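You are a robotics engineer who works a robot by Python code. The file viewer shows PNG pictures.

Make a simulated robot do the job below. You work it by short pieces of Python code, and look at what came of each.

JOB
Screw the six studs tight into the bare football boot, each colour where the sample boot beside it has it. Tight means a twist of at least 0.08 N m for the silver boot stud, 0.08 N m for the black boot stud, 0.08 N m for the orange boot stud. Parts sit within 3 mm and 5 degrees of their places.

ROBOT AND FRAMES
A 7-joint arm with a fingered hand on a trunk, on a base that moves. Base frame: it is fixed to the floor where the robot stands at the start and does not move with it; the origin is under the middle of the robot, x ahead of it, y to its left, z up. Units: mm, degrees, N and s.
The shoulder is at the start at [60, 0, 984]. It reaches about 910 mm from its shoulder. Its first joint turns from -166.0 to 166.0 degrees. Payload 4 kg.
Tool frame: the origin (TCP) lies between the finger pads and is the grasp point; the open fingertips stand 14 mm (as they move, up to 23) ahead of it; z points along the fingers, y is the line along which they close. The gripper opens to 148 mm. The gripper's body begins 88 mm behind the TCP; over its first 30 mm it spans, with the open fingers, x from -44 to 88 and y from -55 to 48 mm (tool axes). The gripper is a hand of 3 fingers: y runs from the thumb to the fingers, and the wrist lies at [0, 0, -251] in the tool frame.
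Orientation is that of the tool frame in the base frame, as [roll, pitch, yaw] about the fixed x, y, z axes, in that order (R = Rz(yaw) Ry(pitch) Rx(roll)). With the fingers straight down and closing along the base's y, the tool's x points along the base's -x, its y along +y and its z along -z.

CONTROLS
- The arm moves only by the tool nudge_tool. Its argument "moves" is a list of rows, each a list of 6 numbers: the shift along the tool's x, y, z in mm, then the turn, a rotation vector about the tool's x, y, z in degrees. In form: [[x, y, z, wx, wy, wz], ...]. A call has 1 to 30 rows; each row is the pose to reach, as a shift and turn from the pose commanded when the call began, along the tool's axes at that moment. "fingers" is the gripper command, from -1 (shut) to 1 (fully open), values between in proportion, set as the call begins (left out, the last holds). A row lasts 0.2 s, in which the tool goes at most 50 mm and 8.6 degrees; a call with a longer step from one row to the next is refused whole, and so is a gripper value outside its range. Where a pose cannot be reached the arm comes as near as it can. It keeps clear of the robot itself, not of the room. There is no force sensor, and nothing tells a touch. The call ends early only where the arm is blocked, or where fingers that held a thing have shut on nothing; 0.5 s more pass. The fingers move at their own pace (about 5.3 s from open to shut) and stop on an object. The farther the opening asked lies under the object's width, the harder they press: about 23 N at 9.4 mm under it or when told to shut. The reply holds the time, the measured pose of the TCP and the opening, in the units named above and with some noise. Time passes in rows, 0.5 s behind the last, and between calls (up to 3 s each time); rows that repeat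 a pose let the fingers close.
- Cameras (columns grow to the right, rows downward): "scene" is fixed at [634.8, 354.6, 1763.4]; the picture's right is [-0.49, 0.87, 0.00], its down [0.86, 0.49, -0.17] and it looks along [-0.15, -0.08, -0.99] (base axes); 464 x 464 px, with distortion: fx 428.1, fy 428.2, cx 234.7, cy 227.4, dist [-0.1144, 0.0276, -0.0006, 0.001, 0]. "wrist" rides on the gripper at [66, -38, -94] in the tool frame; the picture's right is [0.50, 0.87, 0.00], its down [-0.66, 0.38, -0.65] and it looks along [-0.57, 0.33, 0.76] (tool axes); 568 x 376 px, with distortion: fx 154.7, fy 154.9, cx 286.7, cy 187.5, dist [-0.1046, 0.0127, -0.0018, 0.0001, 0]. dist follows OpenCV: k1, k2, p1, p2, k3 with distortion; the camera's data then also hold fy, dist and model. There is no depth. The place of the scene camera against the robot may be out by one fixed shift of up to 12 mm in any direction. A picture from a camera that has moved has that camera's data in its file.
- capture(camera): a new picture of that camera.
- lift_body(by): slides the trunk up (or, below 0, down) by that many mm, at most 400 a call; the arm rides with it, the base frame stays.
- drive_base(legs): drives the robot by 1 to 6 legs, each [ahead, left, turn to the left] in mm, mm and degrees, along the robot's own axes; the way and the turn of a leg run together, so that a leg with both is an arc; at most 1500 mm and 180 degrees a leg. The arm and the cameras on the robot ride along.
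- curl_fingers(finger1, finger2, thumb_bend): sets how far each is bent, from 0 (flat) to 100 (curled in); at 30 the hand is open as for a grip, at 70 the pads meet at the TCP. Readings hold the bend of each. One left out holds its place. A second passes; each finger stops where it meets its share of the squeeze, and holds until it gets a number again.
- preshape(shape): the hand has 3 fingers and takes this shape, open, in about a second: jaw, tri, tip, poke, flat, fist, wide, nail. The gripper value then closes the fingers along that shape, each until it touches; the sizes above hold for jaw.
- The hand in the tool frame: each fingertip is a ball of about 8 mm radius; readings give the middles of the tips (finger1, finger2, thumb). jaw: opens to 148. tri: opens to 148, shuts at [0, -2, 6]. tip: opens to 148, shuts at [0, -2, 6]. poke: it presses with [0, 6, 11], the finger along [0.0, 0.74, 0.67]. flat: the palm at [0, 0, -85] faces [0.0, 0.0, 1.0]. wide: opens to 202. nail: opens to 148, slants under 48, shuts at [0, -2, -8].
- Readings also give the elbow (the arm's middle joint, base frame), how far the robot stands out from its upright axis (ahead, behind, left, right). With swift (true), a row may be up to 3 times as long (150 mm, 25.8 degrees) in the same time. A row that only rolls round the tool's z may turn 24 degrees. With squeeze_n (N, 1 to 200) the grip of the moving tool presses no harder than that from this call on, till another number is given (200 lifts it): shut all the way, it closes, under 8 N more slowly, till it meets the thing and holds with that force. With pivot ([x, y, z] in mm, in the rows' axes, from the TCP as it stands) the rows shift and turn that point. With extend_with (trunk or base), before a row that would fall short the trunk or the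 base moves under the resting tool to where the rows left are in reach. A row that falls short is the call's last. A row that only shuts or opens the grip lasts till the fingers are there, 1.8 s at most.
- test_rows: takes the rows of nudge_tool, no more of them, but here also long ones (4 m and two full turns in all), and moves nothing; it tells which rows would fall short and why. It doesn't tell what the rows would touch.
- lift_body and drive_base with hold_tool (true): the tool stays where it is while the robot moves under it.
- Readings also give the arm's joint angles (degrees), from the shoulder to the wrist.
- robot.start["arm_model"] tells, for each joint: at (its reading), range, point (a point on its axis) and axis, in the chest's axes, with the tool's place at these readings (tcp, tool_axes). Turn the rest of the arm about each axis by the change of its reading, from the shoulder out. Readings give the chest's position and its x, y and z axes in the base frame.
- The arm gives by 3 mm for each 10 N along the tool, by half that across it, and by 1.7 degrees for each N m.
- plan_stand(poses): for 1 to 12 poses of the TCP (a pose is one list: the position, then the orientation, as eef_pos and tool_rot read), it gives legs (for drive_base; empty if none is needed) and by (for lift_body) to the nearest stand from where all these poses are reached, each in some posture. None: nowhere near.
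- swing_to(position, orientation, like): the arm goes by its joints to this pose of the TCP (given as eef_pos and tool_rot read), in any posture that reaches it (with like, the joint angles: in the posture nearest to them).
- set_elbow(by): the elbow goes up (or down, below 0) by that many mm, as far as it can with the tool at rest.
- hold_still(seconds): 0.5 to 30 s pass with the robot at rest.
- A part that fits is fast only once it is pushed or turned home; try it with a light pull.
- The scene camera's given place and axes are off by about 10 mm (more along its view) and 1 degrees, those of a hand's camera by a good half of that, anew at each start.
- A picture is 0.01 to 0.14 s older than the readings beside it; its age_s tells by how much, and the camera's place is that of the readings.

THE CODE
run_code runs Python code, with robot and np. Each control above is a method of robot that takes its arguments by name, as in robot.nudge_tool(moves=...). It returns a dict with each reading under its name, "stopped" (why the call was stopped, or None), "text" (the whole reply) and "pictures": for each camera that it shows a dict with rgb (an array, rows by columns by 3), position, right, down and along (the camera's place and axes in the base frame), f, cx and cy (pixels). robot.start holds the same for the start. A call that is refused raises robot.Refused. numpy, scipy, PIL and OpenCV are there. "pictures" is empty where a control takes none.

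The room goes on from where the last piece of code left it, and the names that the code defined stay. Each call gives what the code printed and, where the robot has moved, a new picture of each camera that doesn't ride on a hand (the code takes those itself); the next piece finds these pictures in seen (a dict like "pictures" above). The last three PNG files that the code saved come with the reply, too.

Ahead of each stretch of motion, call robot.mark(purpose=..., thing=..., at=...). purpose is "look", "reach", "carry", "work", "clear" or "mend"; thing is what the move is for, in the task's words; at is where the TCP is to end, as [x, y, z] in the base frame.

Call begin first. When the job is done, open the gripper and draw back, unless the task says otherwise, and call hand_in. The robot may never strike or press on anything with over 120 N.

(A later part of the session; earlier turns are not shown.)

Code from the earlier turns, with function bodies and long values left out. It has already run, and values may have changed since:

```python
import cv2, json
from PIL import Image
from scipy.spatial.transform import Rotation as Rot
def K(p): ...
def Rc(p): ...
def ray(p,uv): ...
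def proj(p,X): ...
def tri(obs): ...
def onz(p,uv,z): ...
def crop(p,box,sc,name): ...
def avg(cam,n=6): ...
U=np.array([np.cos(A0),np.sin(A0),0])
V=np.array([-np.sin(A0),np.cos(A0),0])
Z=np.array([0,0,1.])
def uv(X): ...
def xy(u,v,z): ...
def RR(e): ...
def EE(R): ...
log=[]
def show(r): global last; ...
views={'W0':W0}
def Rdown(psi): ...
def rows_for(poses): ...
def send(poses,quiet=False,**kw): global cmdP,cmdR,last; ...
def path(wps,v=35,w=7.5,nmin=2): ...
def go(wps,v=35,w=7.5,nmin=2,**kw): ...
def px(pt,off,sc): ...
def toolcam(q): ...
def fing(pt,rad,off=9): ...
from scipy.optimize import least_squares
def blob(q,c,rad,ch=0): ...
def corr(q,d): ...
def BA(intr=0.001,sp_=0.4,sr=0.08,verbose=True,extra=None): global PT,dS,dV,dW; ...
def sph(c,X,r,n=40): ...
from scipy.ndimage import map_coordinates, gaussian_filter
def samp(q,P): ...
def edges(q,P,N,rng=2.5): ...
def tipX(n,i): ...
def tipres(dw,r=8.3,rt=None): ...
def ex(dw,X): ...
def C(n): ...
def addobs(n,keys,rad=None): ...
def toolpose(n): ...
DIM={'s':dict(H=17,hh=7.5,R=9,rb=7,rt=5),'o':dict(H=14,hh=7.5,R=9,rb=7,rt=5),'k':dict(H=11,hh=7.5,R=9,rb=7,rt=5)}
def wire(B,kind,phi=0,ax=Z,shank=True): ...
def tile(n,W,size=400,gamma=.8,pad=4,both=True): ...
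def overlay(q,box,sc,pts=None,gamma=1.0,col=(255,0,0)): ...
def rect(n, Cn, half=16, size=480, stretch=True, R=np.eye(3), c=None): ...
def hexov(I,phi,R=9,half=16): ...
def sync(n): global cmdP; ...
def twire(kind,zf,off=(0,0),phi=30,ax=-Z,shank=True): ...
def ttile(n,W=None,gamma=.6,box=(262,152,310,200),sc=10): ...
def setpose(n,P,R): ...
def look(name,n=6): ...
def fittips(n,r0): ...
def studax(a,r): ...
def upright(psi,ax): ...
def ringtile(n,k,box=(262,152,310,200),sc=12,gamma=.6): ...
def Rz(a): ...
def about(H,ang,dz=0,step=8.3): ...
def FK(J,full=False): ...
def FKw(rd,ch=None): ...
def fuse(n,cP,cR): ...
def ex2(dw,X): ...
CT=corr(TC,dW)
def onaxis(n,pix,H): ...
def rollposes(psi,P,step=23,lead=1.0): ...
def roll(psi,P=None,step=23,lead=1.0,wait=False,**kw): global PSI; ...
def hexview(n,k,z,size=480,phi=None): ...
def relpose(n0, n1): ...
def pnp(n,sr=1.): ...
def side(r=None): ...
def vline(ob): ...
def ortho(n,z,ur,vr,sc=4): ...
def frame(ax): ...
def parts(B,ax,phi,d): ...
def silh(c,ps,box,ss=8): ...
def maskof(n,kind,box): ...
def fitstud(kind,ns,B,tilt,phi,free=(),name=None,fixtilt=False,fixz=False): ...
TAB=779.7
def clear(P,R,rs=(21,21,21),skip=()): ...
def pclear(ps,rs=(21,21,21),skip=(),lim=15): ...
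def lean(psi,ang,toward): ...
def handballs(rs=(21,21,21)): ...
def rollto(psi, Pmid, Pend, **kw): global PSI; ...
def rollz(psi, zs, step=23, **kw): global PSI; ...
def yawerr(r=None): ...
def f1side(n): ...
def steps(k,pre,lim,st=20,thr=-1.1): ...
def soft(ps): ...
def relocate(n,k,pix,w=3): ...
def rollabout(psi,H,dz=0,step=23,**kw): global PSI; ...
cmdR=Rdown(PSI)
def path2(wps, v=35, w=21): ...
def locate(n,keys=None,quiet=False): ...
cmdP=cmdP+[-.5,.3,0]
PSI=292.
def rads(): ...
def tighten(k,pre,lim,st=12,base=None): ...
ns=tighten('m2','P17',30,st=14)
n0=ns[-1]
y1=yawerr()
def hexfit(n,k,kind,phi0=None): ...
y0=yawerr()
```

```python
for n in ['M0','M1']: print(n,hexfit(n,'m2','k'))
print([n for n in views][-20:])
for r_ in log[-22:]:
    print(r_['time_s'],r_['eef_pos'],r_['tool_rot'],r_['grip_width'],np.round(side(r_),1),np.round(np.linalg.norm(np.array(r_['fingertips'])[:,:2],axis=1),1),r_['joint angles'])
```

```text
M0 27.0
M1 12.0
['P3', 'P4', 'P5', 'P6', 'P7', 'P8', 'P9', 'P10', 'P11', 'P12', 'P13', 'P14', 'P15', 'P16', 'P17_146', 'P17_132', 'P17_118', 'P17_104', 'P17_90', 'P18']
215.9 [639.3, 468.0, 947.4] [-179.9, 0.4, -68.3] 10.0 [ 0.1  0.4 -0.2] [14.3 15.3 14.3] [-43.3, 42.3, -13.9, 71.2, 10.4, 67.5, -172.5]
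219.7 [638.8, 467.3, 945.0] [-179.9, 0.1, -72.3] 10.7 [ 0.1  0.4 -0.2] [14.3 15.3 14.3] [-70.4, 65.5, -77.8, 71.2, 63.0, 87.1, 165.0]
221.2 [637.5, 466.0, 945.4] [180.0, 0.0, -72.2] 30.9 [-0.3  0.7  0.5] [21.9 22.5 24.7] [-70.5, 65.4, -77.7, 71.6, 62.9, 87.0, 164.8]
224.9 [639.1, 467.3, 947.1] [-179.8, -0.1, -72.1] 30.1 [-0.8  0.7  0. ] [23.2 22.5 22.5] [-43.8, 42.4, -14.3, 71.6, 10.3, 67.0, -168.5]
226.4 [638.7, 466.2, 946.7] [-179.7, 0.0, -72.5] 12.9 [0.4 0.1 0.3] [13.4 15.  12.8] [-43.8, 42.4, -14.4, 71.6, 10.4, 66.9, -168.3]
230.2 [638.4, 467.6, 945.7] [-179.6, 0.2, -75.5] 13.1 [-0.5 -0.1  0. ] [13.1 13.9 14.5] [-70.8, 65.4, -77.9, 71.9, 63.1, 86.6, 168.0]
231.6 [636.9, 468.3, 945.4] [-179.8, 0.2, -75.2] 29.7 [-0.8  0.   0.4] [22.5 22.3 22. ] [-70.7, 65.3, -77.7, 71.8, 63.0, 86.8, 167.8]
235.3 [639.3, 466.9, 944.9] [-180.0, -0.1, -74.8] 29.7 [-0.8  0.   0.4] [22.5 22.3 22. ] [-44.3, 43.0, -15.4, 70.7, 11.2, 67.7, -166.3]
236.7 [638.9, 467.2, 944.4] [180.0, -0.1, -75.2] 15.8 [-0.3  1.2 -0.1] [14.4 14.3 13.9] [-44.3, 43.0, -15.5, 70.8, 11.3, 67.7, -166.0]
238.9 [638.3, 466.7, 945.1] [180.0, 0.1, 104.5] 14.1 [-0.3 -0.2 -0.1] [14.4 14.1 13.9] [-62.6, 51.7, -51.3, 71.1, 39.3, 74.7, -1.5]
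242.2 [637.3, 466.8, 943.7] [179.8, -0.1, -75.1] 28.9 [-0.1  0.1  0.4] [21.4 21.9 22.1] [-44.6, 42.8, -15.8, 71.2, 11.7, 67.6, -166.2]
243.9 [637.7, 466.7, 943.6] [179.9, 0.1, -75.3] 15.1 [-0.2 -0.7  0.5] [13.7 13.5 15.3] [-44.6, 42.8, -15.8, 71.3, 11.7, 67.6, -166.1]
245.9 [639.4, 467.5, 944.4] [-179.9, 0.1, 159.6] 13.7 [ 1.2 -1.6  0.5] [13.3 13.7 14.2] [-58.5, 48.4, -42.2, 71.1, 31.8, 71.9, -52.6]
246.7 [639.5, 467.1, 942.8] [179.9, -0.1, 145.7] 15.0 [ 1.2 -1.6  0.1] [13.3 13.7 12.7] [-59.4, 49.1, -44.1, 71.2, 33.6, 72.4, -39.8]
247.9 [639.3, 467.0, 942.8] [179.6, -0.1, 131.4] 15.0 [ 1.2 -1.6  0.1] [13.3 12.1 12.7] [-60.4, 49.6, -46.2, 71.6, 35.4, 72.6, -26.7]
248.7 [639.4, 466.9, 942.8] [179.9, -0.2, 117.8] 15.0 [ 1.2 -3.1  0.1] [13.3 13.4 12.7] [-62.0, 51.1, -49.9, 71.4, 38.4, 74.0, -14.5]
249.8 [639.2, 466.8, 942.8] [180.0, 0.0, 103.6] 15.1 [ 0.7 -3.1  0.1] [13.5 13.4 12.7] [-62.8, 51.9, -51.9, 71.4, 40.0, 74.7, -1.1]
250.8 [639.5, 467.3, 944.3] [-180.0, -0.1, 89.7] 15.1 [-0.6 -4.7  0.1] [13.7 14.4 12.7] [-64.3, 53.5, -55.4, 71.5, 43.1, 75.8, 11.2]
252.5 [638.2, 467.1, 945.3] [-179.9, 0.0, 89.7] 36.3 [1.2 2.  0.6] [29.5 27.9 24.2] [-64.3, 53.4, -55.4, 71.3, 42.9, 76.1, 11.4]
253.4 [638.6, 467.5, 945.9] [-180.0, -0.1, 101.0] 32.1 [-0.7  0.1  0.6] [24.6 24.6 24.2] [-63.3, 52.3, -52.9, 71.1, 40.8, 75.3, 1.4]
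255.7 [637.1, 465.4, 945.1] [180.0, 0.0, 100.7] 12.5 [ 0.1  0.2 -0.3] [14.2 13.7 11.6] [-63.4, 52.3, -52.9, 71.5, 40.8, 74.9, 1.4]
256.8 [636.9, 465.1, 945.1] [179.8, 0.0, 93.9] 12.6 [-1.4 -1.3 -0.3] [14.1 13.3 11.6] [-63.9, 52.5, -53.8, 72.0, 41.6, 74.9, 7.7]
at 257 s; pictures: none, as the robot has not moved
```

```python
for i,r_ in enumerate(log):
    if 'fingertips' in r_ and r_['time_s']>40 and r_['time_s']<212 and r_['eef_pos'][2]>935 and r_['eef_pos'][2]<955:
        print(i,r_['time_s'],np.round(uv(np.array(r_['eef_pos'])),1),r_['tool_rot'],'FKyaw %.2f'%EE(FK(r_['joint angles'])[1])[2],r_['grip_width'],np.round(side(r_),1),np.round(np.linalg.norm(np.array(r_['fingertips'])[:,:2],axis=1),1))
Image.fromarray(np.hstack([ttile(n,None,.5) [:480] for n in ['P18','M0','M1']])).save('a.png')
```

```text
20 41.0 [664.9 -90.3 944.5] [179.9, 0.2, 48.8] FKyaw 48.50 13.1 [ 0.1  1.3 -0.3] [13.3 14.5 15.1]
21 42.8 [664.8 -90.2 943.7] [-180.0, 0.2, -71.1] FKyaw -71.44 13.2 [-1.4 -0.1 -0.3] [14.9 14.4 15.1]
22 47.7 [665.2 -90.6 944.8] [179.9, -0.2, -71.0] FKyaw -71.16 25.1 [0.4 0.8 0.3] [20.  20.2 19.7]
23 49.0 [665.5 -91.1 943.8] [179.8, -0.1, -71.2] FKyaw -71.51 14.4 [ 0.2 -0.7  0.3] [13.7 14.8 14.6]
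24 51.2 [665.2 -90.6 943.9] [-179.7, -0.2, 108.8] FKyaw 108.49 12.8 [ 0.6 -0.4 -0.3] [13.9 14.3 13.9]
25 53.4 [663.3 -93.7 948.9] [-179.8, -0.3, -71.5] FKyaw -71.81 11.4 [-0.4 -9.4 -0.3] [ 7.4 13.   9.8]
26 57.5 [665.6 -92.5 944.9] [-180.0, -0.1, 169.0] FKyaw 168.59 28.3 [0.7 0.1 0.2] [21.9 21.8 21.2]
27 58.9 [665.6 -92.5 945.1] [-179.9, -0.1, 168.8] FKyaw 168.60 13.5 [-0.5  1.1  0.1] [13.7 13.3 13. ]
28 60.1 [665.1 -91.8 949.2] [179.7, -0.1, 146.9] FKyaw 146.76 13.7 [-4.1 -2.7  0.4] [11.8  9.8 10.6]
29 61.4 [666.2 -92.  945.4] [179.9, 0.0, 147.0] FKyaw 146.73 28.7 [ 0.4  0.6 -0.3] [21.1 21.8 22.1]
30 62.4 [664.5 -93.1 944.9] [179.7, 0.1, 173.9] FKyaw 173.69 27.8 [ 0.4 -0.1 -0.3] [21.1 22.  22.1]
31 63.7 [665.5 -90.8 945.7] [179.8, 0.2, 173.7] FKyaw 173.49 13.9 [-0.4  0.4  0.9] [15.  12.8 13.5]
32 65.0 [665.6 -91.1 945.6] [179.8, 0.1, 163.9] FKyaw 163.59 13.9 [-0.9 -1.5  0.9] [14.2 12.7 13.5]
33 66.2 [665.5 -91.4 945.5] [179.9, -0.1, 154.2] FKyaw 154.00 14.4 [-2.6 -1.5  0.9] [15.3 12.7 13.5]
34 66.7 [665.4 -91.3 945.5] [179.9, -0.3, 154.3] FKyaw 154.10 14.4 [-2.6 -1.5  0.9] [15.3 12.7 13.5]
35 68.2 [666.  -92.3 943.7] [179.9, -0.1, 154.0] FKyaw 153.73 39.6 [1.  0.4 0.3] [27.6 26.8 26.4]
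40 79.5 [665.6 -53.7 948.6] [169.6, 2.4, -77.2] FKyaw -77.42 13.1 [-0.3  0.5 -0.3] [14.9 11.9 14.1]
41 81.1 [664.4 -54.8 950.6] [169.6, 2.4, -119.5] FKyaw -119.63 13.9 [-0.9  0.4 -0.3] [13.4 13.5 14.1]
42 83.7 [665.9 -52.9 951.4] [180.0, 0.2, -60.2] FKyaw -60.52 23.7 [0.4 0.3 0.1] [19.4 20.7 20.5]
43 84.8 [665.9 -54.2 950. ] [179.9, 0.2, -60.4] FKyaw -60.65 12.9 [0.4 0.1 0.2] [13.4 14.4 13.4]
44 88.7 [665.3 -52.6 951.9] [-179.8, 0.1, -60.7] FKyaw -60.87 11.2 [-0.6 -1.   0.1] [12.1 13.9 12. ]
45 93.6 [665.6 -54.4 951.7] [179.9, 0.3, -60.1] FKyaw -60.45 23.3 [0.8 0.7 0.4] [20.3 19.1 20.4]
46 94.9 [664.3 -53.4 950.3] [180.0, 0.0, -60.1] FKyaw -60.11 11.1 [ 0.3 -0.1 -0.1] [11.9 12.9 11.3]
47 98.9 [664.2 -53.6 949.9] [179.9, 0.3, -85.2] FKyaw -85.44 11.3 [-0.6  0.8  0.6] [10.9 11.8 10.6]
48 103.8 [664.3 -53.2 943.8] [-179.9, -0.1, -77.0] FKyaw -77.35 25.8 [-0.1  0.4 -0.4] [21.  21.3 19.9]
49 105.0 [665.4 -52.  942.8] [179.9, 0.0, -77.3] FKyaw -77.57 14.6 [-0.1  0.2  0.5] [14.2 14.5 14.1]
50 107.0 [665.1 -51.9 944.4] [179.7, 0.1, 126.8] FKyaw 126.59 14.7 [ 1.1 -1.8  0.5] [13.7 14.  15. ]
51 110.1 [665.2 -52.8 946.2] [179.8, 0.2, -54.9] FKyaw -55.05 25.8 [ 1.  -0.1  0.1] [18.5 20.2 19.6]
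52 111.3 [665.2 -52.8 946.2] [179.8, 0.3, -55.0] FKyaw -55.35 15.2 [-0.6 -0.4  0.4] [14.  13.9 13.3]
53 112.7 [664.6 -51.8 945.4] [-180.0, 0.1, -105.3] FKyaw -105.53 15.6 [-0.7 -0.4  0.4] [13.7 13.9 13.3]
54 113.6 [664.9 -52.  945.6] [179.9, 0.2, -125.3] FKyaw -125.55 15.7 [-0.5  1.4  0.4] [14.6 12.9 13.3]
55 114.6 [664.9 -51.9 945.8] [-179.9, 0.3, -145.5] FKyaw -145.59 14.9 [-0.5  1.4  0.4] [14.6 12.9 13.3]
56 115.7 [665.  -52.1 945.8] [179.9, 0.0, -165.2] FKyaw -165.39 14.3 [-0.5  1.4  0.4] [14.6 12.9 13.3]
57 116.5 [665.6 -53.4 944.9] [179.8, 0.3, 175.0] FKyaw 174.76 14.6 [-0.5  0.7  0.3] [14.6 14.2 12.3]
58 117.6 [663.7 -52.6 948.9] [-180.0, 0.1, 154.9] FKyaw 154.71 14.6 [-2.3 -1.2  0.1] [11.5 12.3 11.3]
59 118.8 [663.6 -54.  948.8] [179.6, 0.0, 144.9] FKyaw 144.63 15.3 [-4.1 -1.9  0.1] [12.3 12.  11.3]
60 119.9 [663.2 -52.5 945.6] [180.0, 0.1, 144.8] FKyaw 144.49 24.7 [0.5 0.8 0.4] [23.  21.6 20.3]
61 121.2 [663.9 -53.1 945. ] [179.8, 0.1, 175.2] FKyaw 174.98 26.1 [-0.  -1.  -0.4] [20.9 21.9 21.4]
62 122.6 [664.1 -52.9 944.6] [179.8, 0.1, 175.1] FKyaw 174.79 14.1 [-0.3  0.2 -0.4] [13.8 14.  13.1]
63 123.9 [664.8 -53.5 943.5] [179.9, 0.2, 154.8] FKyaw 154.55 14.1 [-2.6 -3.4 -0.4] [15.1 13.3 13.1]
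64 125.2 [666.5 -53.1 942.9] [179.9, 0.3, 154.7] FKyaw 154.55 26.9 [-3.2 -3.8 -0.3] [19.3 19.6 19.1]
65 125.9 [666.3 -53.4 944.1] [179.9, 0.3, 154.8] FKyaw 154.65 26.5 [-3.2 -2.5  0.7] [19.3 19.8 19.8]
66 126.8 [664.4 -54.2 943.9] [-179.9, 0.2, 154.8] FKyaw 154.61 12.4 [-3.2 -2.4  0.9] [19.3 17.6 12. ]
67 127.9 [662.9 -56.1 943.4] [-179.7, 0.1, 142.9] FKyaw 142.58 12.4 [-3.2 -2.4  0.9] [19.3 17.6 12. ]
68 128.9 [662.3 -53.7 945.6] [-179.9, 0.2, 131.0] FKyaw 130.71 12.1 [-3.8 -2.4  0.9] [20.  17.6 12. ]
69 130.4 [663.3 -52.8 946.4] [-179.9, 0.0, 171.1] FKyaw 170.89 25.5 [ 0.3  0.4 -0.2] [19.3 19.7 20. ]
70 132.7 [664.5 -52.7 943.2] [-179.9, 0.1, 171.0] FKyaw 170.79 15.2 [ 0.4 -0.2  0. ] [14.  13.6 13.1]
71 134.1 [664.8 -53.3 944.8] [179.8, 0.1, 151.2] FKyaw 150.98 15.2 [-2.7 -2.7  0. ] [13.3 13.8 13.1]
72 135.8 [664.1 -52.9 945.4] [179.8, 0.0, 151.2] FKyaw 150.72 26.6 [-0.   0.6 -0.7] [13.3 14.6 16.1]
78 148.1 [793.  -95.4 947. ] [-179.8, 0.3, -57.5] FKyaw -57.70 13.7 [ 0.4 -0.5  0. ] [15.9 14.3 13.4]
79 152.8 [792.  -98.5 945.8] [-179.7, 0.0, -88.3] FKyaw -88.52 13.6 [ 0.9 -0.5  0. ] [14.1 15.8 13.4]
80 157.8 [791.5 -97.1 947.4] [-179.9, 0.2, -86.2] FKyaw -86.48 25.8 [ 0.3  0.5 -0.4] [20.9 20.  20.9]
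81 159.2 [791.4 -97.  947.1] [-179.9, 0.2, -86.3] FKyaw -86.63 13.9 [ 0.1  0.4 -0.3] [13.1 15.5 13.4]
82 163.2 [791.7 -97.3 946.7] [180.0, 0.1, -73.5] FKyaw -73.77 13.9 [ 1.   0.4 -0.3] [14.3 15.5 13.4]
83 168.1 [792.6 -98.9 946.7] [-179.8, -0.2, -73.3] FKyaw -73.51 26.2 [ 0.  -0.2 -0.3] [21.7 20.7 20.7]
84 169.3 [790.9 -97.8 946.7] [-179.9, -0.1, -73.4] FKyaw -73.67 12.7 [ 0.8  0.1 -0.4] [13.  15.2 13. ]
85 172.7 [792.1 -98.  944.2] [-179.8, 0.0, -18.4] FKyaw -18.52 13.1 [ 0.4  0.1 -0.4] [13.9 15.2 13. ]
86 173.6 [792.2 -98.2 943.8] [-179.9, -0.1, -30.2] FKyaw -30.48 13.1 [ 0.2  0.1 -0.5] [11.9 13.7 12.8]
87 174.4 [792.1 -98.3 943.8] [180.0, -0.1, -42.0] FKyaw -42.23 13.2 [ 0.2  0.1 -0.5] [11.9 13.7 12.8]
88 175.3 [792.  -98.2 943.8] [179.8, 0.1, -54.0] FKyaw -54.25 13.2 [ 0.2  0.1 -0.5] [11.9 13.7 12.8]
89 176.3 [791.8 -98.3 943.7] [179.9, 0.2, -65.9] FKyaw -66.20 13.2 [ 0.2 -0.8 -0.5] [11.9 14.5 12.8]
90 177.3 [790.9 -98.4 943.9] [-179.9, 0.2, -77.7] FKyaw -78.00 13.2 [ 0.2 -0.8 -0.5] [11.9 14.5 12.8]
91 178.0 [791.  -98.5 943.9] [-180.0, 0.3, -83.6] FKyaw -83.82 13.3 [ 0.2 -0.8 -0.5] [11.9 14.5 12.8]
92 180.1 [791.5 -98.1 946.4] [-179.9, 0.4, -83.9] FKyaw -84.14 36.4 [-0.2  0.7  0.4] [25.6 24.9 26.2]
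93 181.6 [790.7 -99.2 945.6] [-179.9, -0.1, -13.8] FKyaw -14.25 24.8 [ 0.5 -0.5  0.2] [20.3 20.3 20.7]
94 183.9 [790.9 -97.6 944.2] [180.0, 0.0, -13.9] FKyaw -14.28 13.7 [ 1.2 -0.3  0.8] [13.6 13.1 13.3]
95 184.9 [791.  -97.3 944.7] [-179.9, 0.2, -26.0] FKyaw -26.38 14.2 [-1.7 -2.8  0.8] [12.6 13.8 13.3]
96 187.0 [791.3 -97.5 946.4] [180.0, 0.1, -26.1] FKyaw -26.38 35.2 [-0.3 -0.5  0.4] [23.7 24.4 25.1]
105 202.3 [793.2 -34.4 950.7] [180.0, 0.0, -88.2] FKyaw -88.69 16.1 [ 0.2  1.  -0.3] [19.4 48.5 15.1]
106 203.2 [794.4 -33.8 946.6] [-179.9, 0.0, -88.2] FKyaw -88.61 16.1 [-0.5  1.  -0.3] [20.6 48.5 15.1]
107 204.4 [799.  -37.1 947.3] [-179.9, 0.0, -120.4] FKyaw -120.64 15.2 [ 0.   1.  -0.2] [21.7 48.5 12.7]
108 207.4 [792.  -43.7 947.6] [-179.9, 0.4, -68.2] FKyaw -68.53 15.8 [-0.4  0.5 -0.2] [20.5 22.5 14.3]
at 257 s; pictures: a.png
```

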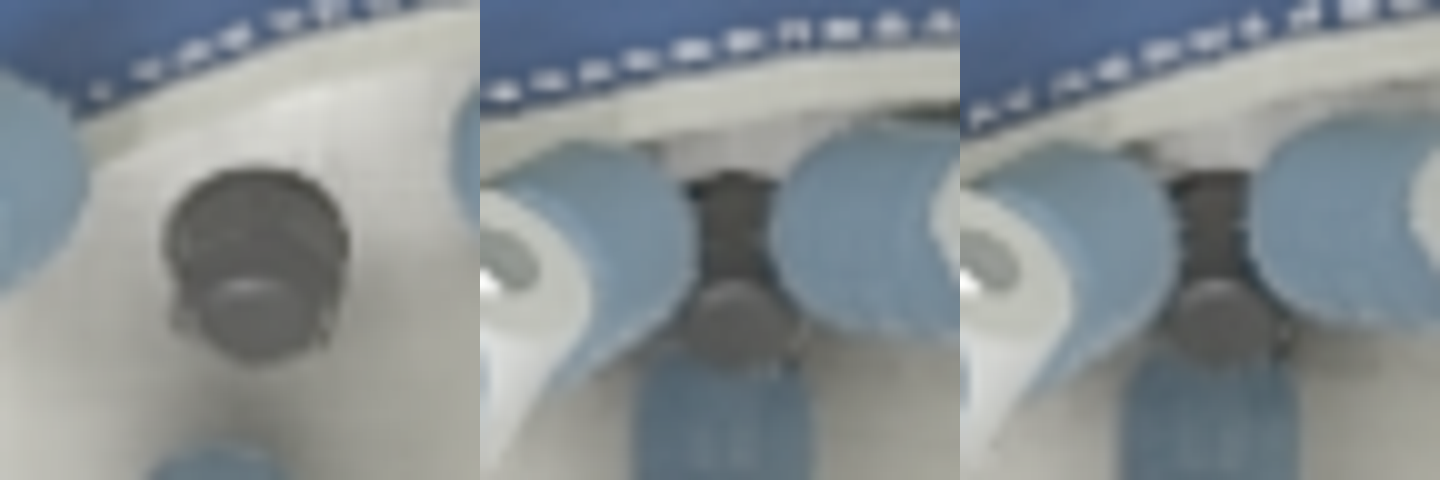

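```python
r=roll(PSI-5.5,step=3.)
print('tw',yawerr(),side(),rads())
look('M2',10); print(locate('M2'))
Image.fromarray(overlay(views['M2'],(0,0,568,376),2,None,.8)).save('a.png')
```

```text
t 257.8 pos [636.9, 465.1, 945.1] rot [179.8, -0.1, 88.7] w 12.6 J [-64.2, 52.9, -54.5, 71.9, 42.2, 75.2, 12.6] stop None
   err [-2.59 -2.25  1.6 ] [ 0.1 -0.2  0.2] tips [[14.4, 4.7, 4.7], [-10.8, 7.7, 5.2], [-0.3, -11.6, 4.8]] bend [67.0, 67.0, 67.0]
tw 0.21642090222290145 [-3.13 -1.27 -0.3 ] [15.15 13.26 11.6 ]
M2 marks ['r5', 'r6'] max res 0.11 true-cmd [-1.74 -0.41  1.91] uv [789.27 -42.6  945.41]
[-1.74 -0.41  1.91]
at 258 s; pictures: scene, a.png
```

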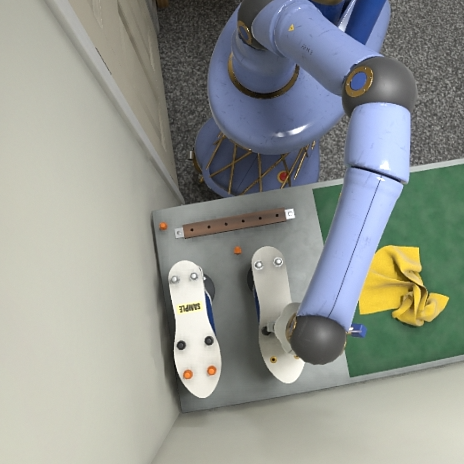

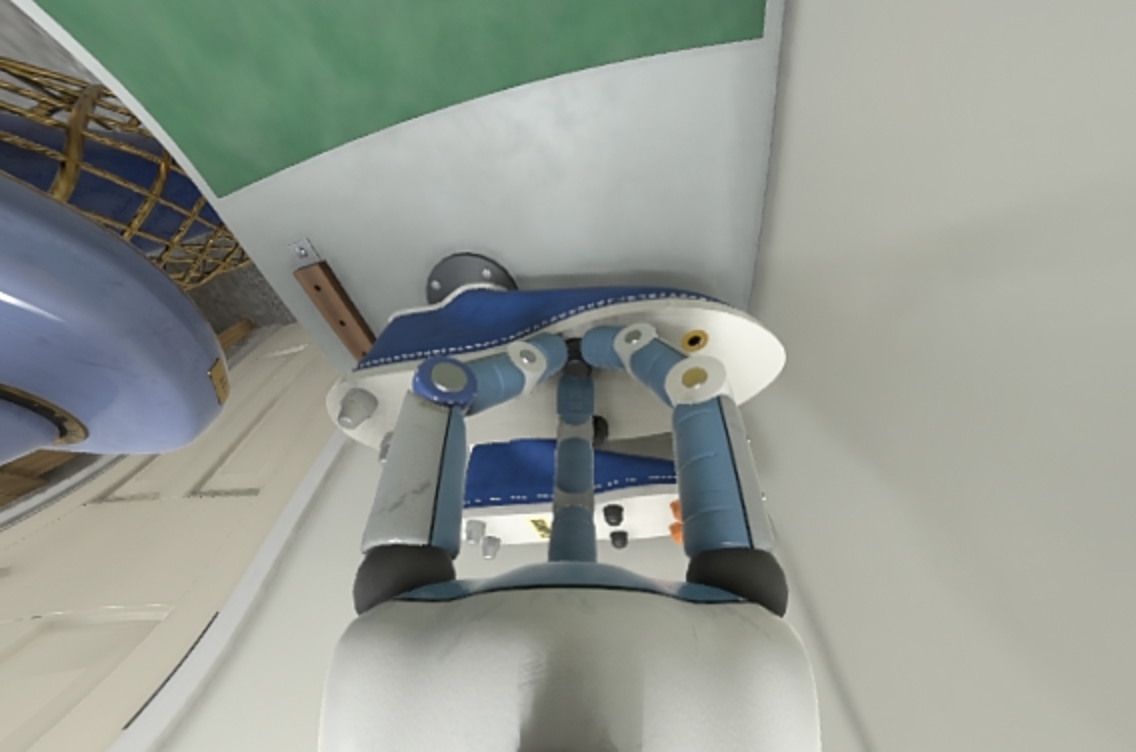

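```python
def depthmodel(P,D):
    # rough range along rays to table, floor, walls
    Pu=uv(P); Du=np.c_[D@U,D@V,D[:,2]]; best=np.full(len(D),2500.)
    with np.errstate(all='ignore'):
        t=(TAB-Pu[2])/Du[:,2]; X=Pu+t[:,None]*Du; ok=(t>0)&(X[:,0]>487)&(X[:,0]<958)&(X[:,1]>-312); best=np.where(ok,np.minimum(best,t),best)
        for ax,val in((2,0),(1,-318),(0,957)):
            t=(val-Pu[ax])/Du[:,ax]; best=np.where(t>0,np.minimum(best,t),best)
    return best
def flowpose(n0,n1,R1guess=None,quiet=False):
    g0=views[n0]['flt'].mean(2); g1=views[n1]['flt'].mean(2)
    f8=lambda g:np.clip(128+3*(g-gaussian_filter(g,6)),0,255).astype(np.uint8)
    a,b=f8(g0),f8(g1); m=np.full(a.shape,255,np.uint8); m[150:,155:420]=0; m[:8]=0; m[-8:]=0; m[:,:8]=0; m[:,-8:]=0
    p=cv2.goodFeaturesToTrack(a,400,.02,5,mask=m); q,st,er=cv2.calcOpticalFlowPyrLK(a,b,p,None,winSize=(13,13),maxLevel=3)
    ok=st.ravel()==1; p=p[ok,0].astype(float); q=q[ok,0].astype(float)
    K=np.array([[CT['f'],0,CT['cx']],[0,CT.get('fy',CT['f']),CT['cy']],[0,0,1]]); un=lambda p:np.c_[cv2.undistortPointsIter(p[:,None],K,np.array(CT['dist']),None,None,(3,100,1e-9))[:,0],np.ones(len(p))]
    P,R=toolpose(n0); d0=un(p)@Rc(CT).T@R.T; d0/=np.linalg.norm(d0,axis=1)[:,None]; c0=P+R@CT['position']
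    X=c0+d0*depthmodel(c0,d0)[:,None]; ok=np.linalg.norm(proj(CT,(X-P)@R)-p,axis=1)<.1; X=X[ok]; p=p[ok]; q=q[ok]
    def pr(x): return proj(CT,(X-P-x[:3])@(Rot.from_rotvec(x[3:],degrees=True).as_matrix()@R))
    s=least_squares(lambda x:(pr(x)-q).ravel()/.08,np.zeros(6),loss='cauchy'); sd=np.sqrt(np.diag(np.linalg.inv(s.jac.T@s.jac)))
    if not quiet: print(n0,'->',n1,len(X),'pts shift',s.x[:3],'rot',np.round(s.x[3:],3),'sd yaw %.3f'%sd[5],'med res %.2f'%np.median(abs(s.fun)*.08))
    return s.x
r=send([(cmdP,cmdR),(cmdP+Z*1,cmdR),(cmdP+Z*2,cmdR),(cmdP+Z*2.2,cmdR),(cmdP+Z*2.3,cmdR)],fingers=-.5,squeeze_n=7)
print('rel',yawerr(),side(),rads())
look('M3',10); print(locate('M3'))
try: flowpose('M2','M3')
except Exception as e:
    import traceback; traceback.print_exc()
print(hexfit('M3','m2','k'))
Image.fromarray(np.hstack([ttile(n,None,.5) [:480] for n in ['P18','M2','M3']])).save('a.png')
```

```text
t 261.1 pos [637.8, 468.7, 945.1] rot [179.8, -0.1, 88.5] w 37.3 J [-64.2, 52.8, -54.5, 71.8, 42.1, 75.3, 12.9] stop None
   err [-1.69  1.35 -0.7 ] [ 0.09 -0.2  -0.  ] tips [[22.2, 12.7, 5.6], [-21.9, 13.1, 6.3], [-0.7, -26.4, 5.8]] bend [60.0, 60.0, 60.0]
rel 0.011499371839060031 [-0.1  -0.39 -0.7 ] [25.58 25.52 26.41]
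M3 marks ['r5', 'r6'] max res 0.10 true-cmd [-0.88  0.14  1.12] uv [790.28 -42.71 946.92]
[-0.88  0.14  1.12]
M2 -> M3 219 pts shift [0.45 0.29 1.  ] rot [-0.04 -0.   -0.16] sd yaw 0.004 med res 0.18
18.0
at 261 s; pictures: scene, a.png
```

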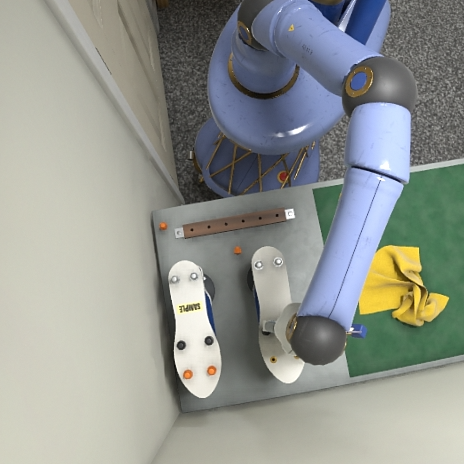

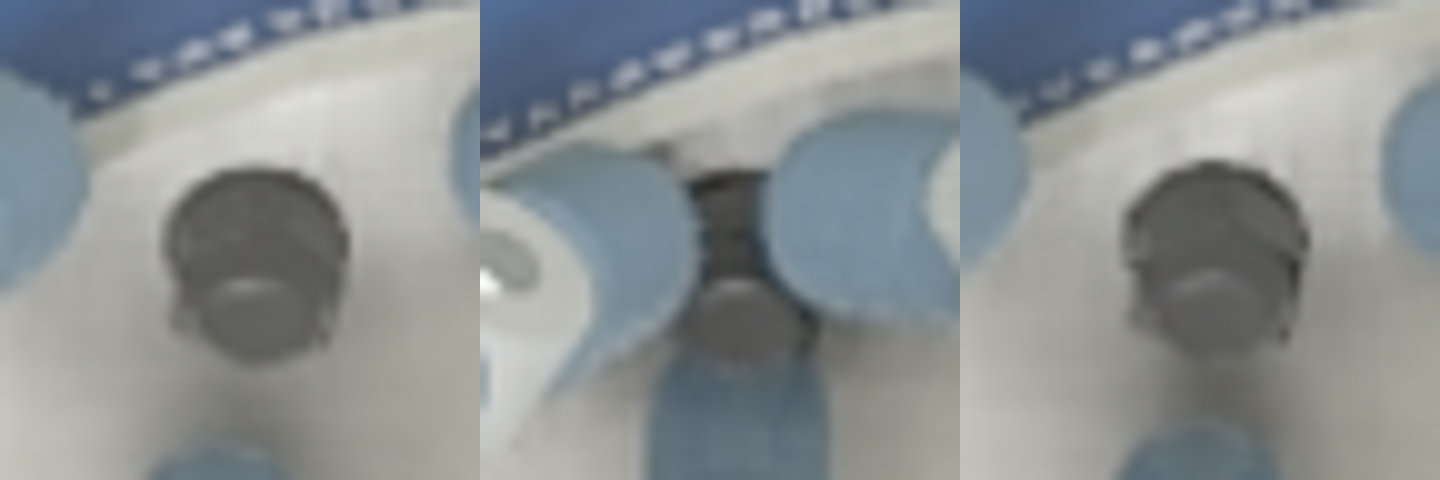

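```python
print([(n,views[n]['read']['time_s']) for n in views if 'read' in views[n] and 60<views[n]['read']['time_s']<262])
```

```text
[('J8', 60.1), ('J9', 61.4), ('K0', 63.7), ('K1', 65.0), ('K1b', 65.0), ('K2', 66.2), ('K2b', 66.7), ('K3', 68.2), ('L0', 71.0), ('L1', 72.0), ('L2', 73.2), ('L3', 78.2), ('L4', 79.5), ('L5', 81.1), ('L6', 83.7), ('L7', 88.7), ('L8', 98.9), ('L9', 103.8), ('L10', 107.0), ('L11', 110.1), ('L12_234', 113.6), ('L12_214', 114.6), ('L12_194', 115.7), ('L12_174', 116.5), ('L12_154', 117.6), ('L13', 118.8), ('L14', 119.9), ('L15', 121.2), ('L16', 123.9), ('L17', 125.2), ('M0', 255.7), ('M1', 256.8), ('M2', 257.8), ('M3', 261.1), ('M4', 130.4), ('M5', 132.7), ('M6', 134.1), ('M7', 135.8), ('M8', 135.8), ('M9', 137.4), ('N0', 139.6), ('N1', 140.4), ('N2', 141.6), ('N3', 146.7), ('N4', 148.1), ('N5', 152.8), ('N6', 163.2), ('N7', 168.1), ('N8_-30', 173.6), ('N8_-42', 174.4), ('N8_-54', 175.3), ('N8_-66', 176.3), ('N8_-78', 177.3), ('N9', 178.0), ('N10', 180.1), ('N11', 181.6), ('N12_-26', 184.9), ('N13', 187.0), ('P0', 192.6), ('P1', 192.6), ('P2', 194.6), ('P3', 195.2), ('P4', 196.4), ('P5', 196.4), ('P6', 197.6), ('P7', 201.4), ('P8', 201.4), ('P9', 202.3), ('P10', 203.2), ('P11', 204.4), ('P12', 207.4), ('P13', 207.4), ('P14', 219.7), ('P15', 230.2), ('P16', 235.3), ('P17_146', 246.7), ('P17_132', 247.9), ('P17_118', 248.7), ('P17_104', 249.8), ('P17_90', 250.8), ('P18', 252.5)]
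at 261 s; pictures: none, as the robot has not moved
```

```python
for a,b in [('K2','K3'),('K2b','K3'),('J8','J9'),('L13','L14'),('L16','L17'),('M6','M7'),('N9','N10'),('N12_-26','N13'),('P17_90','P18'),('M2','M3'),('M1','M2'),('M0','M1')]:
    try: flowpose(a,b)
    except Exception as e: print(a,b,e)
for n,k,kind in [('K3','h1','s'),('N10','m1','k'),('N11','m1','k'),('N13','m1','k'),('P18','m2','k'),('M3','m2','k')]:
    ps=PSI; PSI=EE(views[n]['cmd'][1])[2]
    try: print(n,PSI,hexfit(n,k,kind))
    except Exception as e: print(n,e)
    PSI=ps
```

```text
K2 -> K3 166 pts shift [-0.09 -0.34  0.04] rot [ 0.05 -0.07 -0.23] sd yaw 0.005 med res 0.12
K2b -> K3 182 pts shift [ 0.04 -0.4   0.06] rot [ 0.06 -0.07 -0.26] sd yaw 0.005 med res 0.13
J8 -> J9 152 pts shift [-0.39  0.67 -3.45] rot [-0.24  0.03  0.02] sd yaw 0.006 med res 0.19
L13 -> L14 129 pts shift [-1.16  0.05 -3.65] rot [-0.33  0.23 -0.07] sd yaw 0.006 med res 0.13
L16 -> L17 155 pts shift [ 0.08  1.01 -0.63] rot [ 0.04 -0.07 -0.12] sd yaw 0.004 med res 0.09
M6 -> M7 156 pts shift [-0.17  0.67  1.44] rot [ 0.06  0.06 -0.23] sd yaw 0.005 med res 0.11
N9 -> N10 257 pts shift [0.28 0.25 1.29] rot [-0.06 -0.05 -0.36] sd yaw 0.003 med res 0.14
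N12_-26 -> N13 232 pts shift [ 1.08 -0.9   0.4 ] rot [-0.03 -0.04 -0.22] sd yaw 0.003 med res 0.11
P17_90 -> P18 211 pts shift [-0.78  0.59  1.32] rot [-0.16  0.15 -0.09] sd yaw 0.005 med res 0.18
M2 -> M3 219 pts shift [0.45 0.29 1.  ] rot [-0.04 -0.   -0.16] sd yaw 0.004 med res 0.18
M1 -> M2 164 pts shift [-0.78 -0.83  0.56] rot [ 0.47  0.01 -4.86] sd yaw 0.031 med res 1.91
M0 -> M1 170 pts shift [-4.07 -1.3   2.46] rot [ 0.92 -0.74 -6.33] sd yaw 0.030 med res 2.97
K3 154.00000000000003 27.0
N10 -84.0 9.0
N11 -13.999999999999995 0.0
N13 -26.00000000000001 9.0
P18 89.99999999999999 21.0
M3 88.49999999999999 18.0
at 261 s; pictures: none, as the robot has not moved
```

```python
r=roll(97,step=8.4)
print('open',yawerr())
P0=cmdP.copy()
r=send([(cmdP-Z*.5,cmdR)]*3+[(cmdP-Z*1.5,cmdR),(cmdP-Z*2.3,cmdR)],fingers=-1,squeeze_n=23)
print('closed',yawerr(),side(),rads())
def twist(d,sh,n=5):
    global PSI
    t=np.array([np.cos(np.radians(PSI-d/2)),np.sin(np.radians(PSI-d/2)),0])
    r=send([(cmdP+t*sh*i/n,Rdown(PSI-d*i/n)) for i in range(1,n+1)]); PSI-=d; print('tw',yawerr(),side(),rads()); return r
r=twist(10,2.2)
look('Q0',10); print(locate('Q0'))
Image.fromarray(np.hstack([ttile(n,None,.5) [:480] for n in ['M2','Q0']])).save('a.png')
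```

```text
t 262.0 pos [636.7, 466.0, 945.0] rot [179.8, -0.2, 96.8] w 37.7 J [-64.1, 52.5, -54.2, 71.9, 41.7, 75.2, 4.7] stop None
   err [-2.79 -1.35 -0.8 ] [ 0.22 -0.17 -0.2 ] tips [[22.2, 12.7, 5.6], [-22.2, 13.4, 5.8], [-0.7, -26.4, 5.8]] bend [60.0, 60.0, 60.0]
open -0.17964515402540132
t 264.4 pos [637.7, 467.8, 944.7] rot [179.8, -0.2, 96.7] w 14.0 J [-64.1, 52.6, -54.1, 72.0, 41.8, 75.0, 4.8] stop None
   err [-1.79  0.45  1.2 ] [ 0.22 -0.17 -0.3 ] tips [[12.3, 6.9, 4.1], [-11.4, 5.8, 4.5], [0.1, -11.8, 5.1]] bend [67.0, 68.0, 67.0]
closed -0.29423100868077157 [-0.17  0.68  0.1 ] [14.1  12.79 11.8 ]
t 265.8 pos [637.9, 467.9, 945.0] rot [-179.8, 0.2, 86.8] w 14.0 J [-64.2, 53.6, -55.3, 70.9, 42.8, 76.4, 14.6] stop None
   err [-1.51 -1.65  1.5 ] [-0.19  0.21 -0.2 ] tips [[13.2, 5.8, 4.9], [-11.1, 8.0, 5.2], [0.1, -11.8, 5.1]] bend [67.0, 68.0, 67.0]
tw -0.21940301546304392 [-1.58 -1.38  0.1 ] [14.42 13.68 11.8 ]
Q0 marks ['r5', 'r6'] max res 0.05 true-cmd [-1.51 -2.72  2.01] uv [789.32 -42.78 945.51]
[-1.51 -2.72  2.01]
at 266 s; pictures: scene, a.png
```

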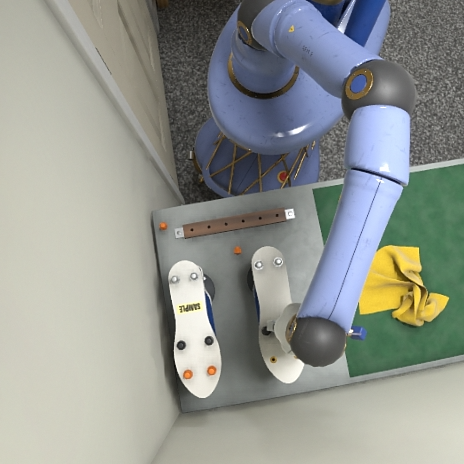

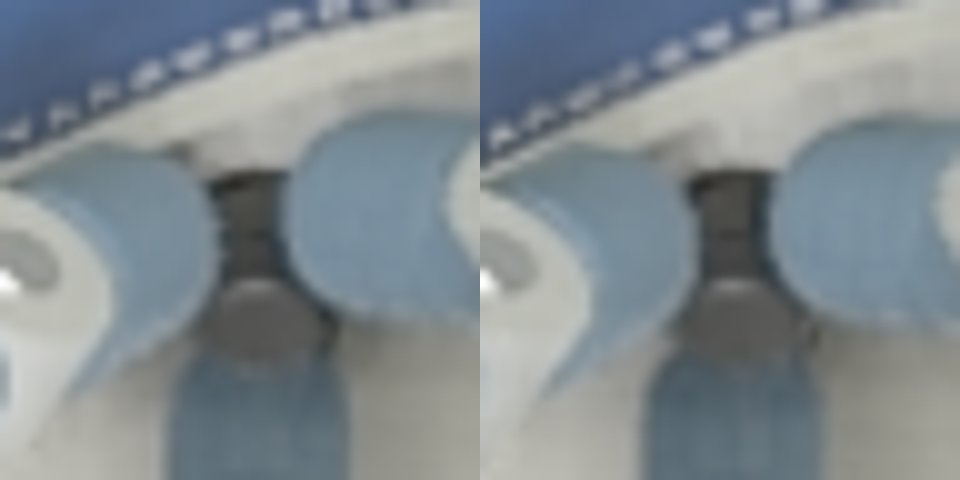

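```python
r=twist(6,.5,3)
look('Q1',10); print(locate('Q1'))
Image.fromarray(np.hstack([ttile(n,None,.5) [:480] for n in ['M2','Q0','Q1']])).save('a.png')
```

```text
t 266.6 pos [637.8, 468.1, 944.7] rot [-179.6, -0.1, 81.0] w 14.0 J [-64.3, 53.8, -55.9, 71.1, 43.7, 76.6, 19.8] stop None
   err [-1.66 -1.95  1.2 ] [0.16 0.38 0.  ] tips [[14.0, 5.6, 5.5], [-11.1, 8.0, 5.2], [0.1, -11.8, 5.1]] bend [67.0, 68.0, 67.0]
tw -0.019650592429824504 [-2.15 -1.38  0.1 ] [15.08 13.68 11.8 ]
Q1 marks ['r5', 'r6', 't2'] max res 0.18 true-cmd [-1.78 -3.46  0.75] uv [788.99 -42.82 944.25]
[-1.78 -3.46  0.75]
at 267 s; pictures: scene, a.png
```

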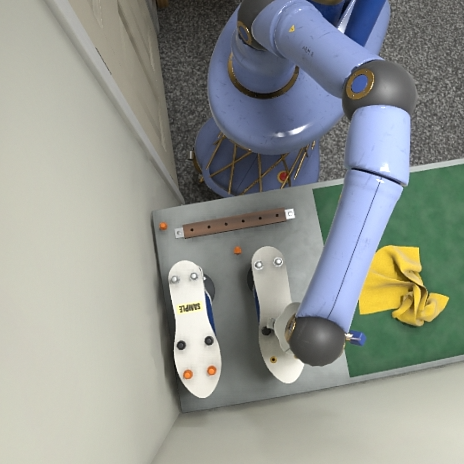

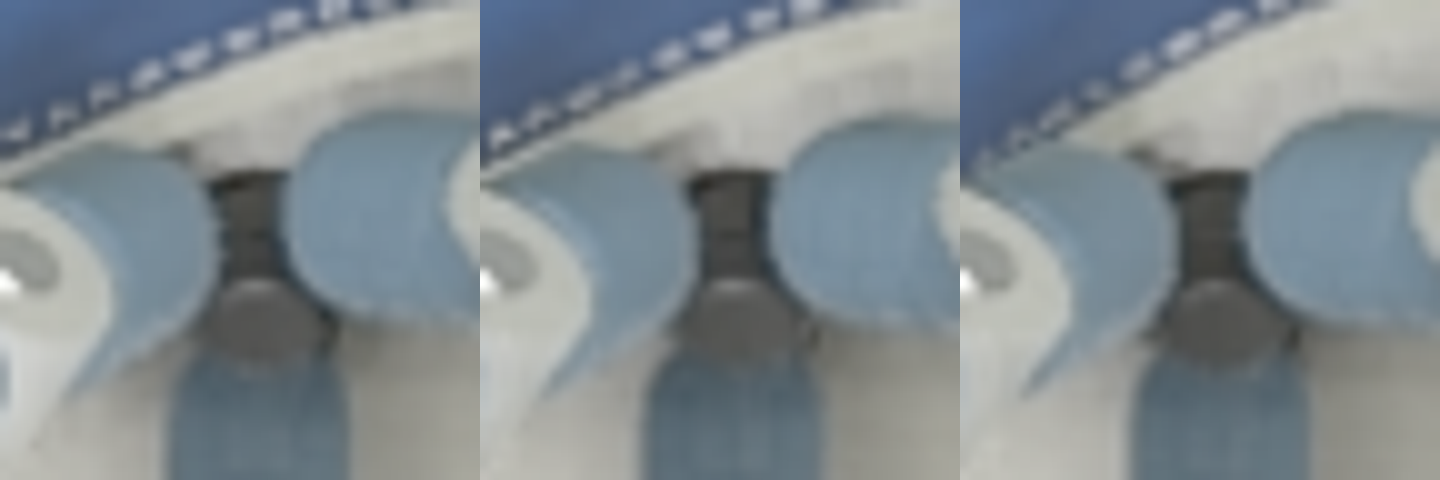

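```python
r=twist(6,.5,3)
look('Q2',10); print(locate('Q2'))
Image.fromarray(np.hstack([ttile(n,None,.5) [:480] for n in ['Q0','Q1','Q2']])).save('a.png')
```

```text
t 267.4 pos [637.5, 466.5, 944.8] rot [-180.0, 0.0, 75.0] w 14.0 J [-64.8, 54.2, -56.7, 71.0, 44.2, 76.8, 25.6] stop None
   err [-2.07 -4.04  1.3 ] [0. 0. 0.] tips [[13.5, 5.4, 5.1], [-10.9, 9.3, 4.8], [0.1, -11.8, 5.1]] bend [67.0, 67.0, 67.0]
tw 0.07046076580490818 [-2.07 -2.6   0.1 ] [14.54 14.33 11.8 ]
Q2 marks ['r5', 'r6', 't2'] max res 0.09 true-cmd [-1.88 -3.04  0.85] uv [789.57 -42.13 944.35]
[-1.88 -3.04  0.85]
at 267 s; pictures: scene, a.png
```

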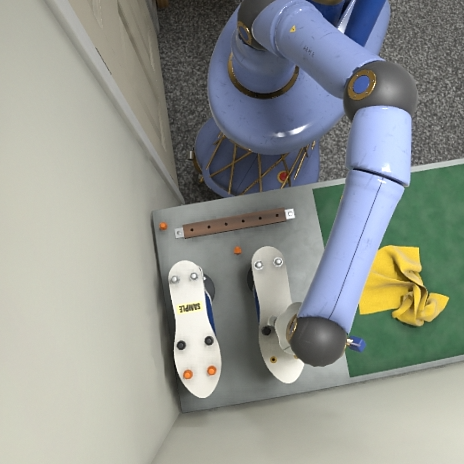

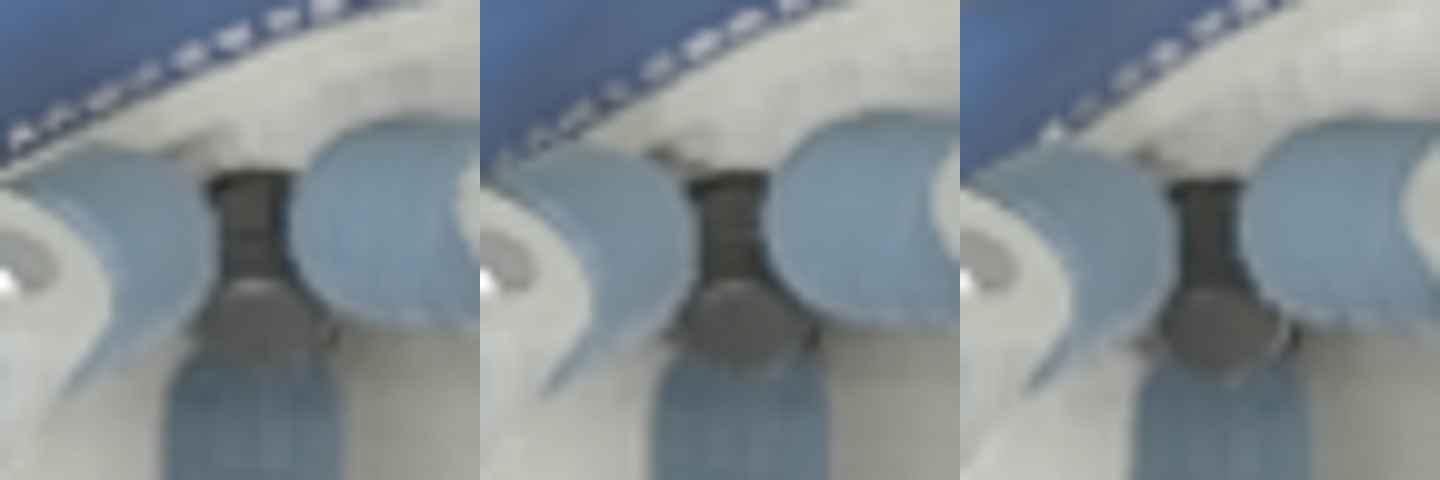

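```python
r=send([(cmdP,cmdR),(cmdP+Z*1,cmdR),(cmdP+Z*2,cmdR),(cmdP+Z*2.6,cmdR),(cmdP+Z*3,cmdR)],fingers=-.5,squeeze_n=7)
print('rel',yawerr(),side(),rads())
look('Q3',10); print(locate('Q3'))
flowpose('Q2','Q3'); print(hexfit('Q3','m2','k'))
Image.fromarray(np.hstack([ttile(n,None,.5) [:480] for n in ['P18','M3','Q3']])).save('a.png')
```

```text
t 269.7 pos [637.9, 469.0, 946.5] rot [-179.9, -0.1, 74.9] w 37.9 J [-64.9, 53.9, -56.8, 71.1, 44.2, 76.8, 25.9] stop None
   err [-1.67 -1.54  0.  ] [ 0.12  0.07 -0.1 ] tips [[23.2, 13.7, 6.3], [-23.8, 13.5, 5.8], [-0.2, -27.1, 4.2]] bend [59.0, 59.0, 60.0]
rel -0.14257634591663554 [ 0.26  0.21 -0.2 ] [26.94 27.36 27.1 ]
Q3 marks ['r6'] max res 0.01 true-cmd [-1.88 -1.46  0.29] uv [790.58 -40.9  946.79]
[-1.88 -1.46  0.29]
Q2 -> Q3 241 pts shift [0.4  1.26 1.85] rot [ 0.19  0.02 -0.29] sd yaw 0.003 med res 0.28
-24.0
at 270 s; pictures: scene, a.png
```

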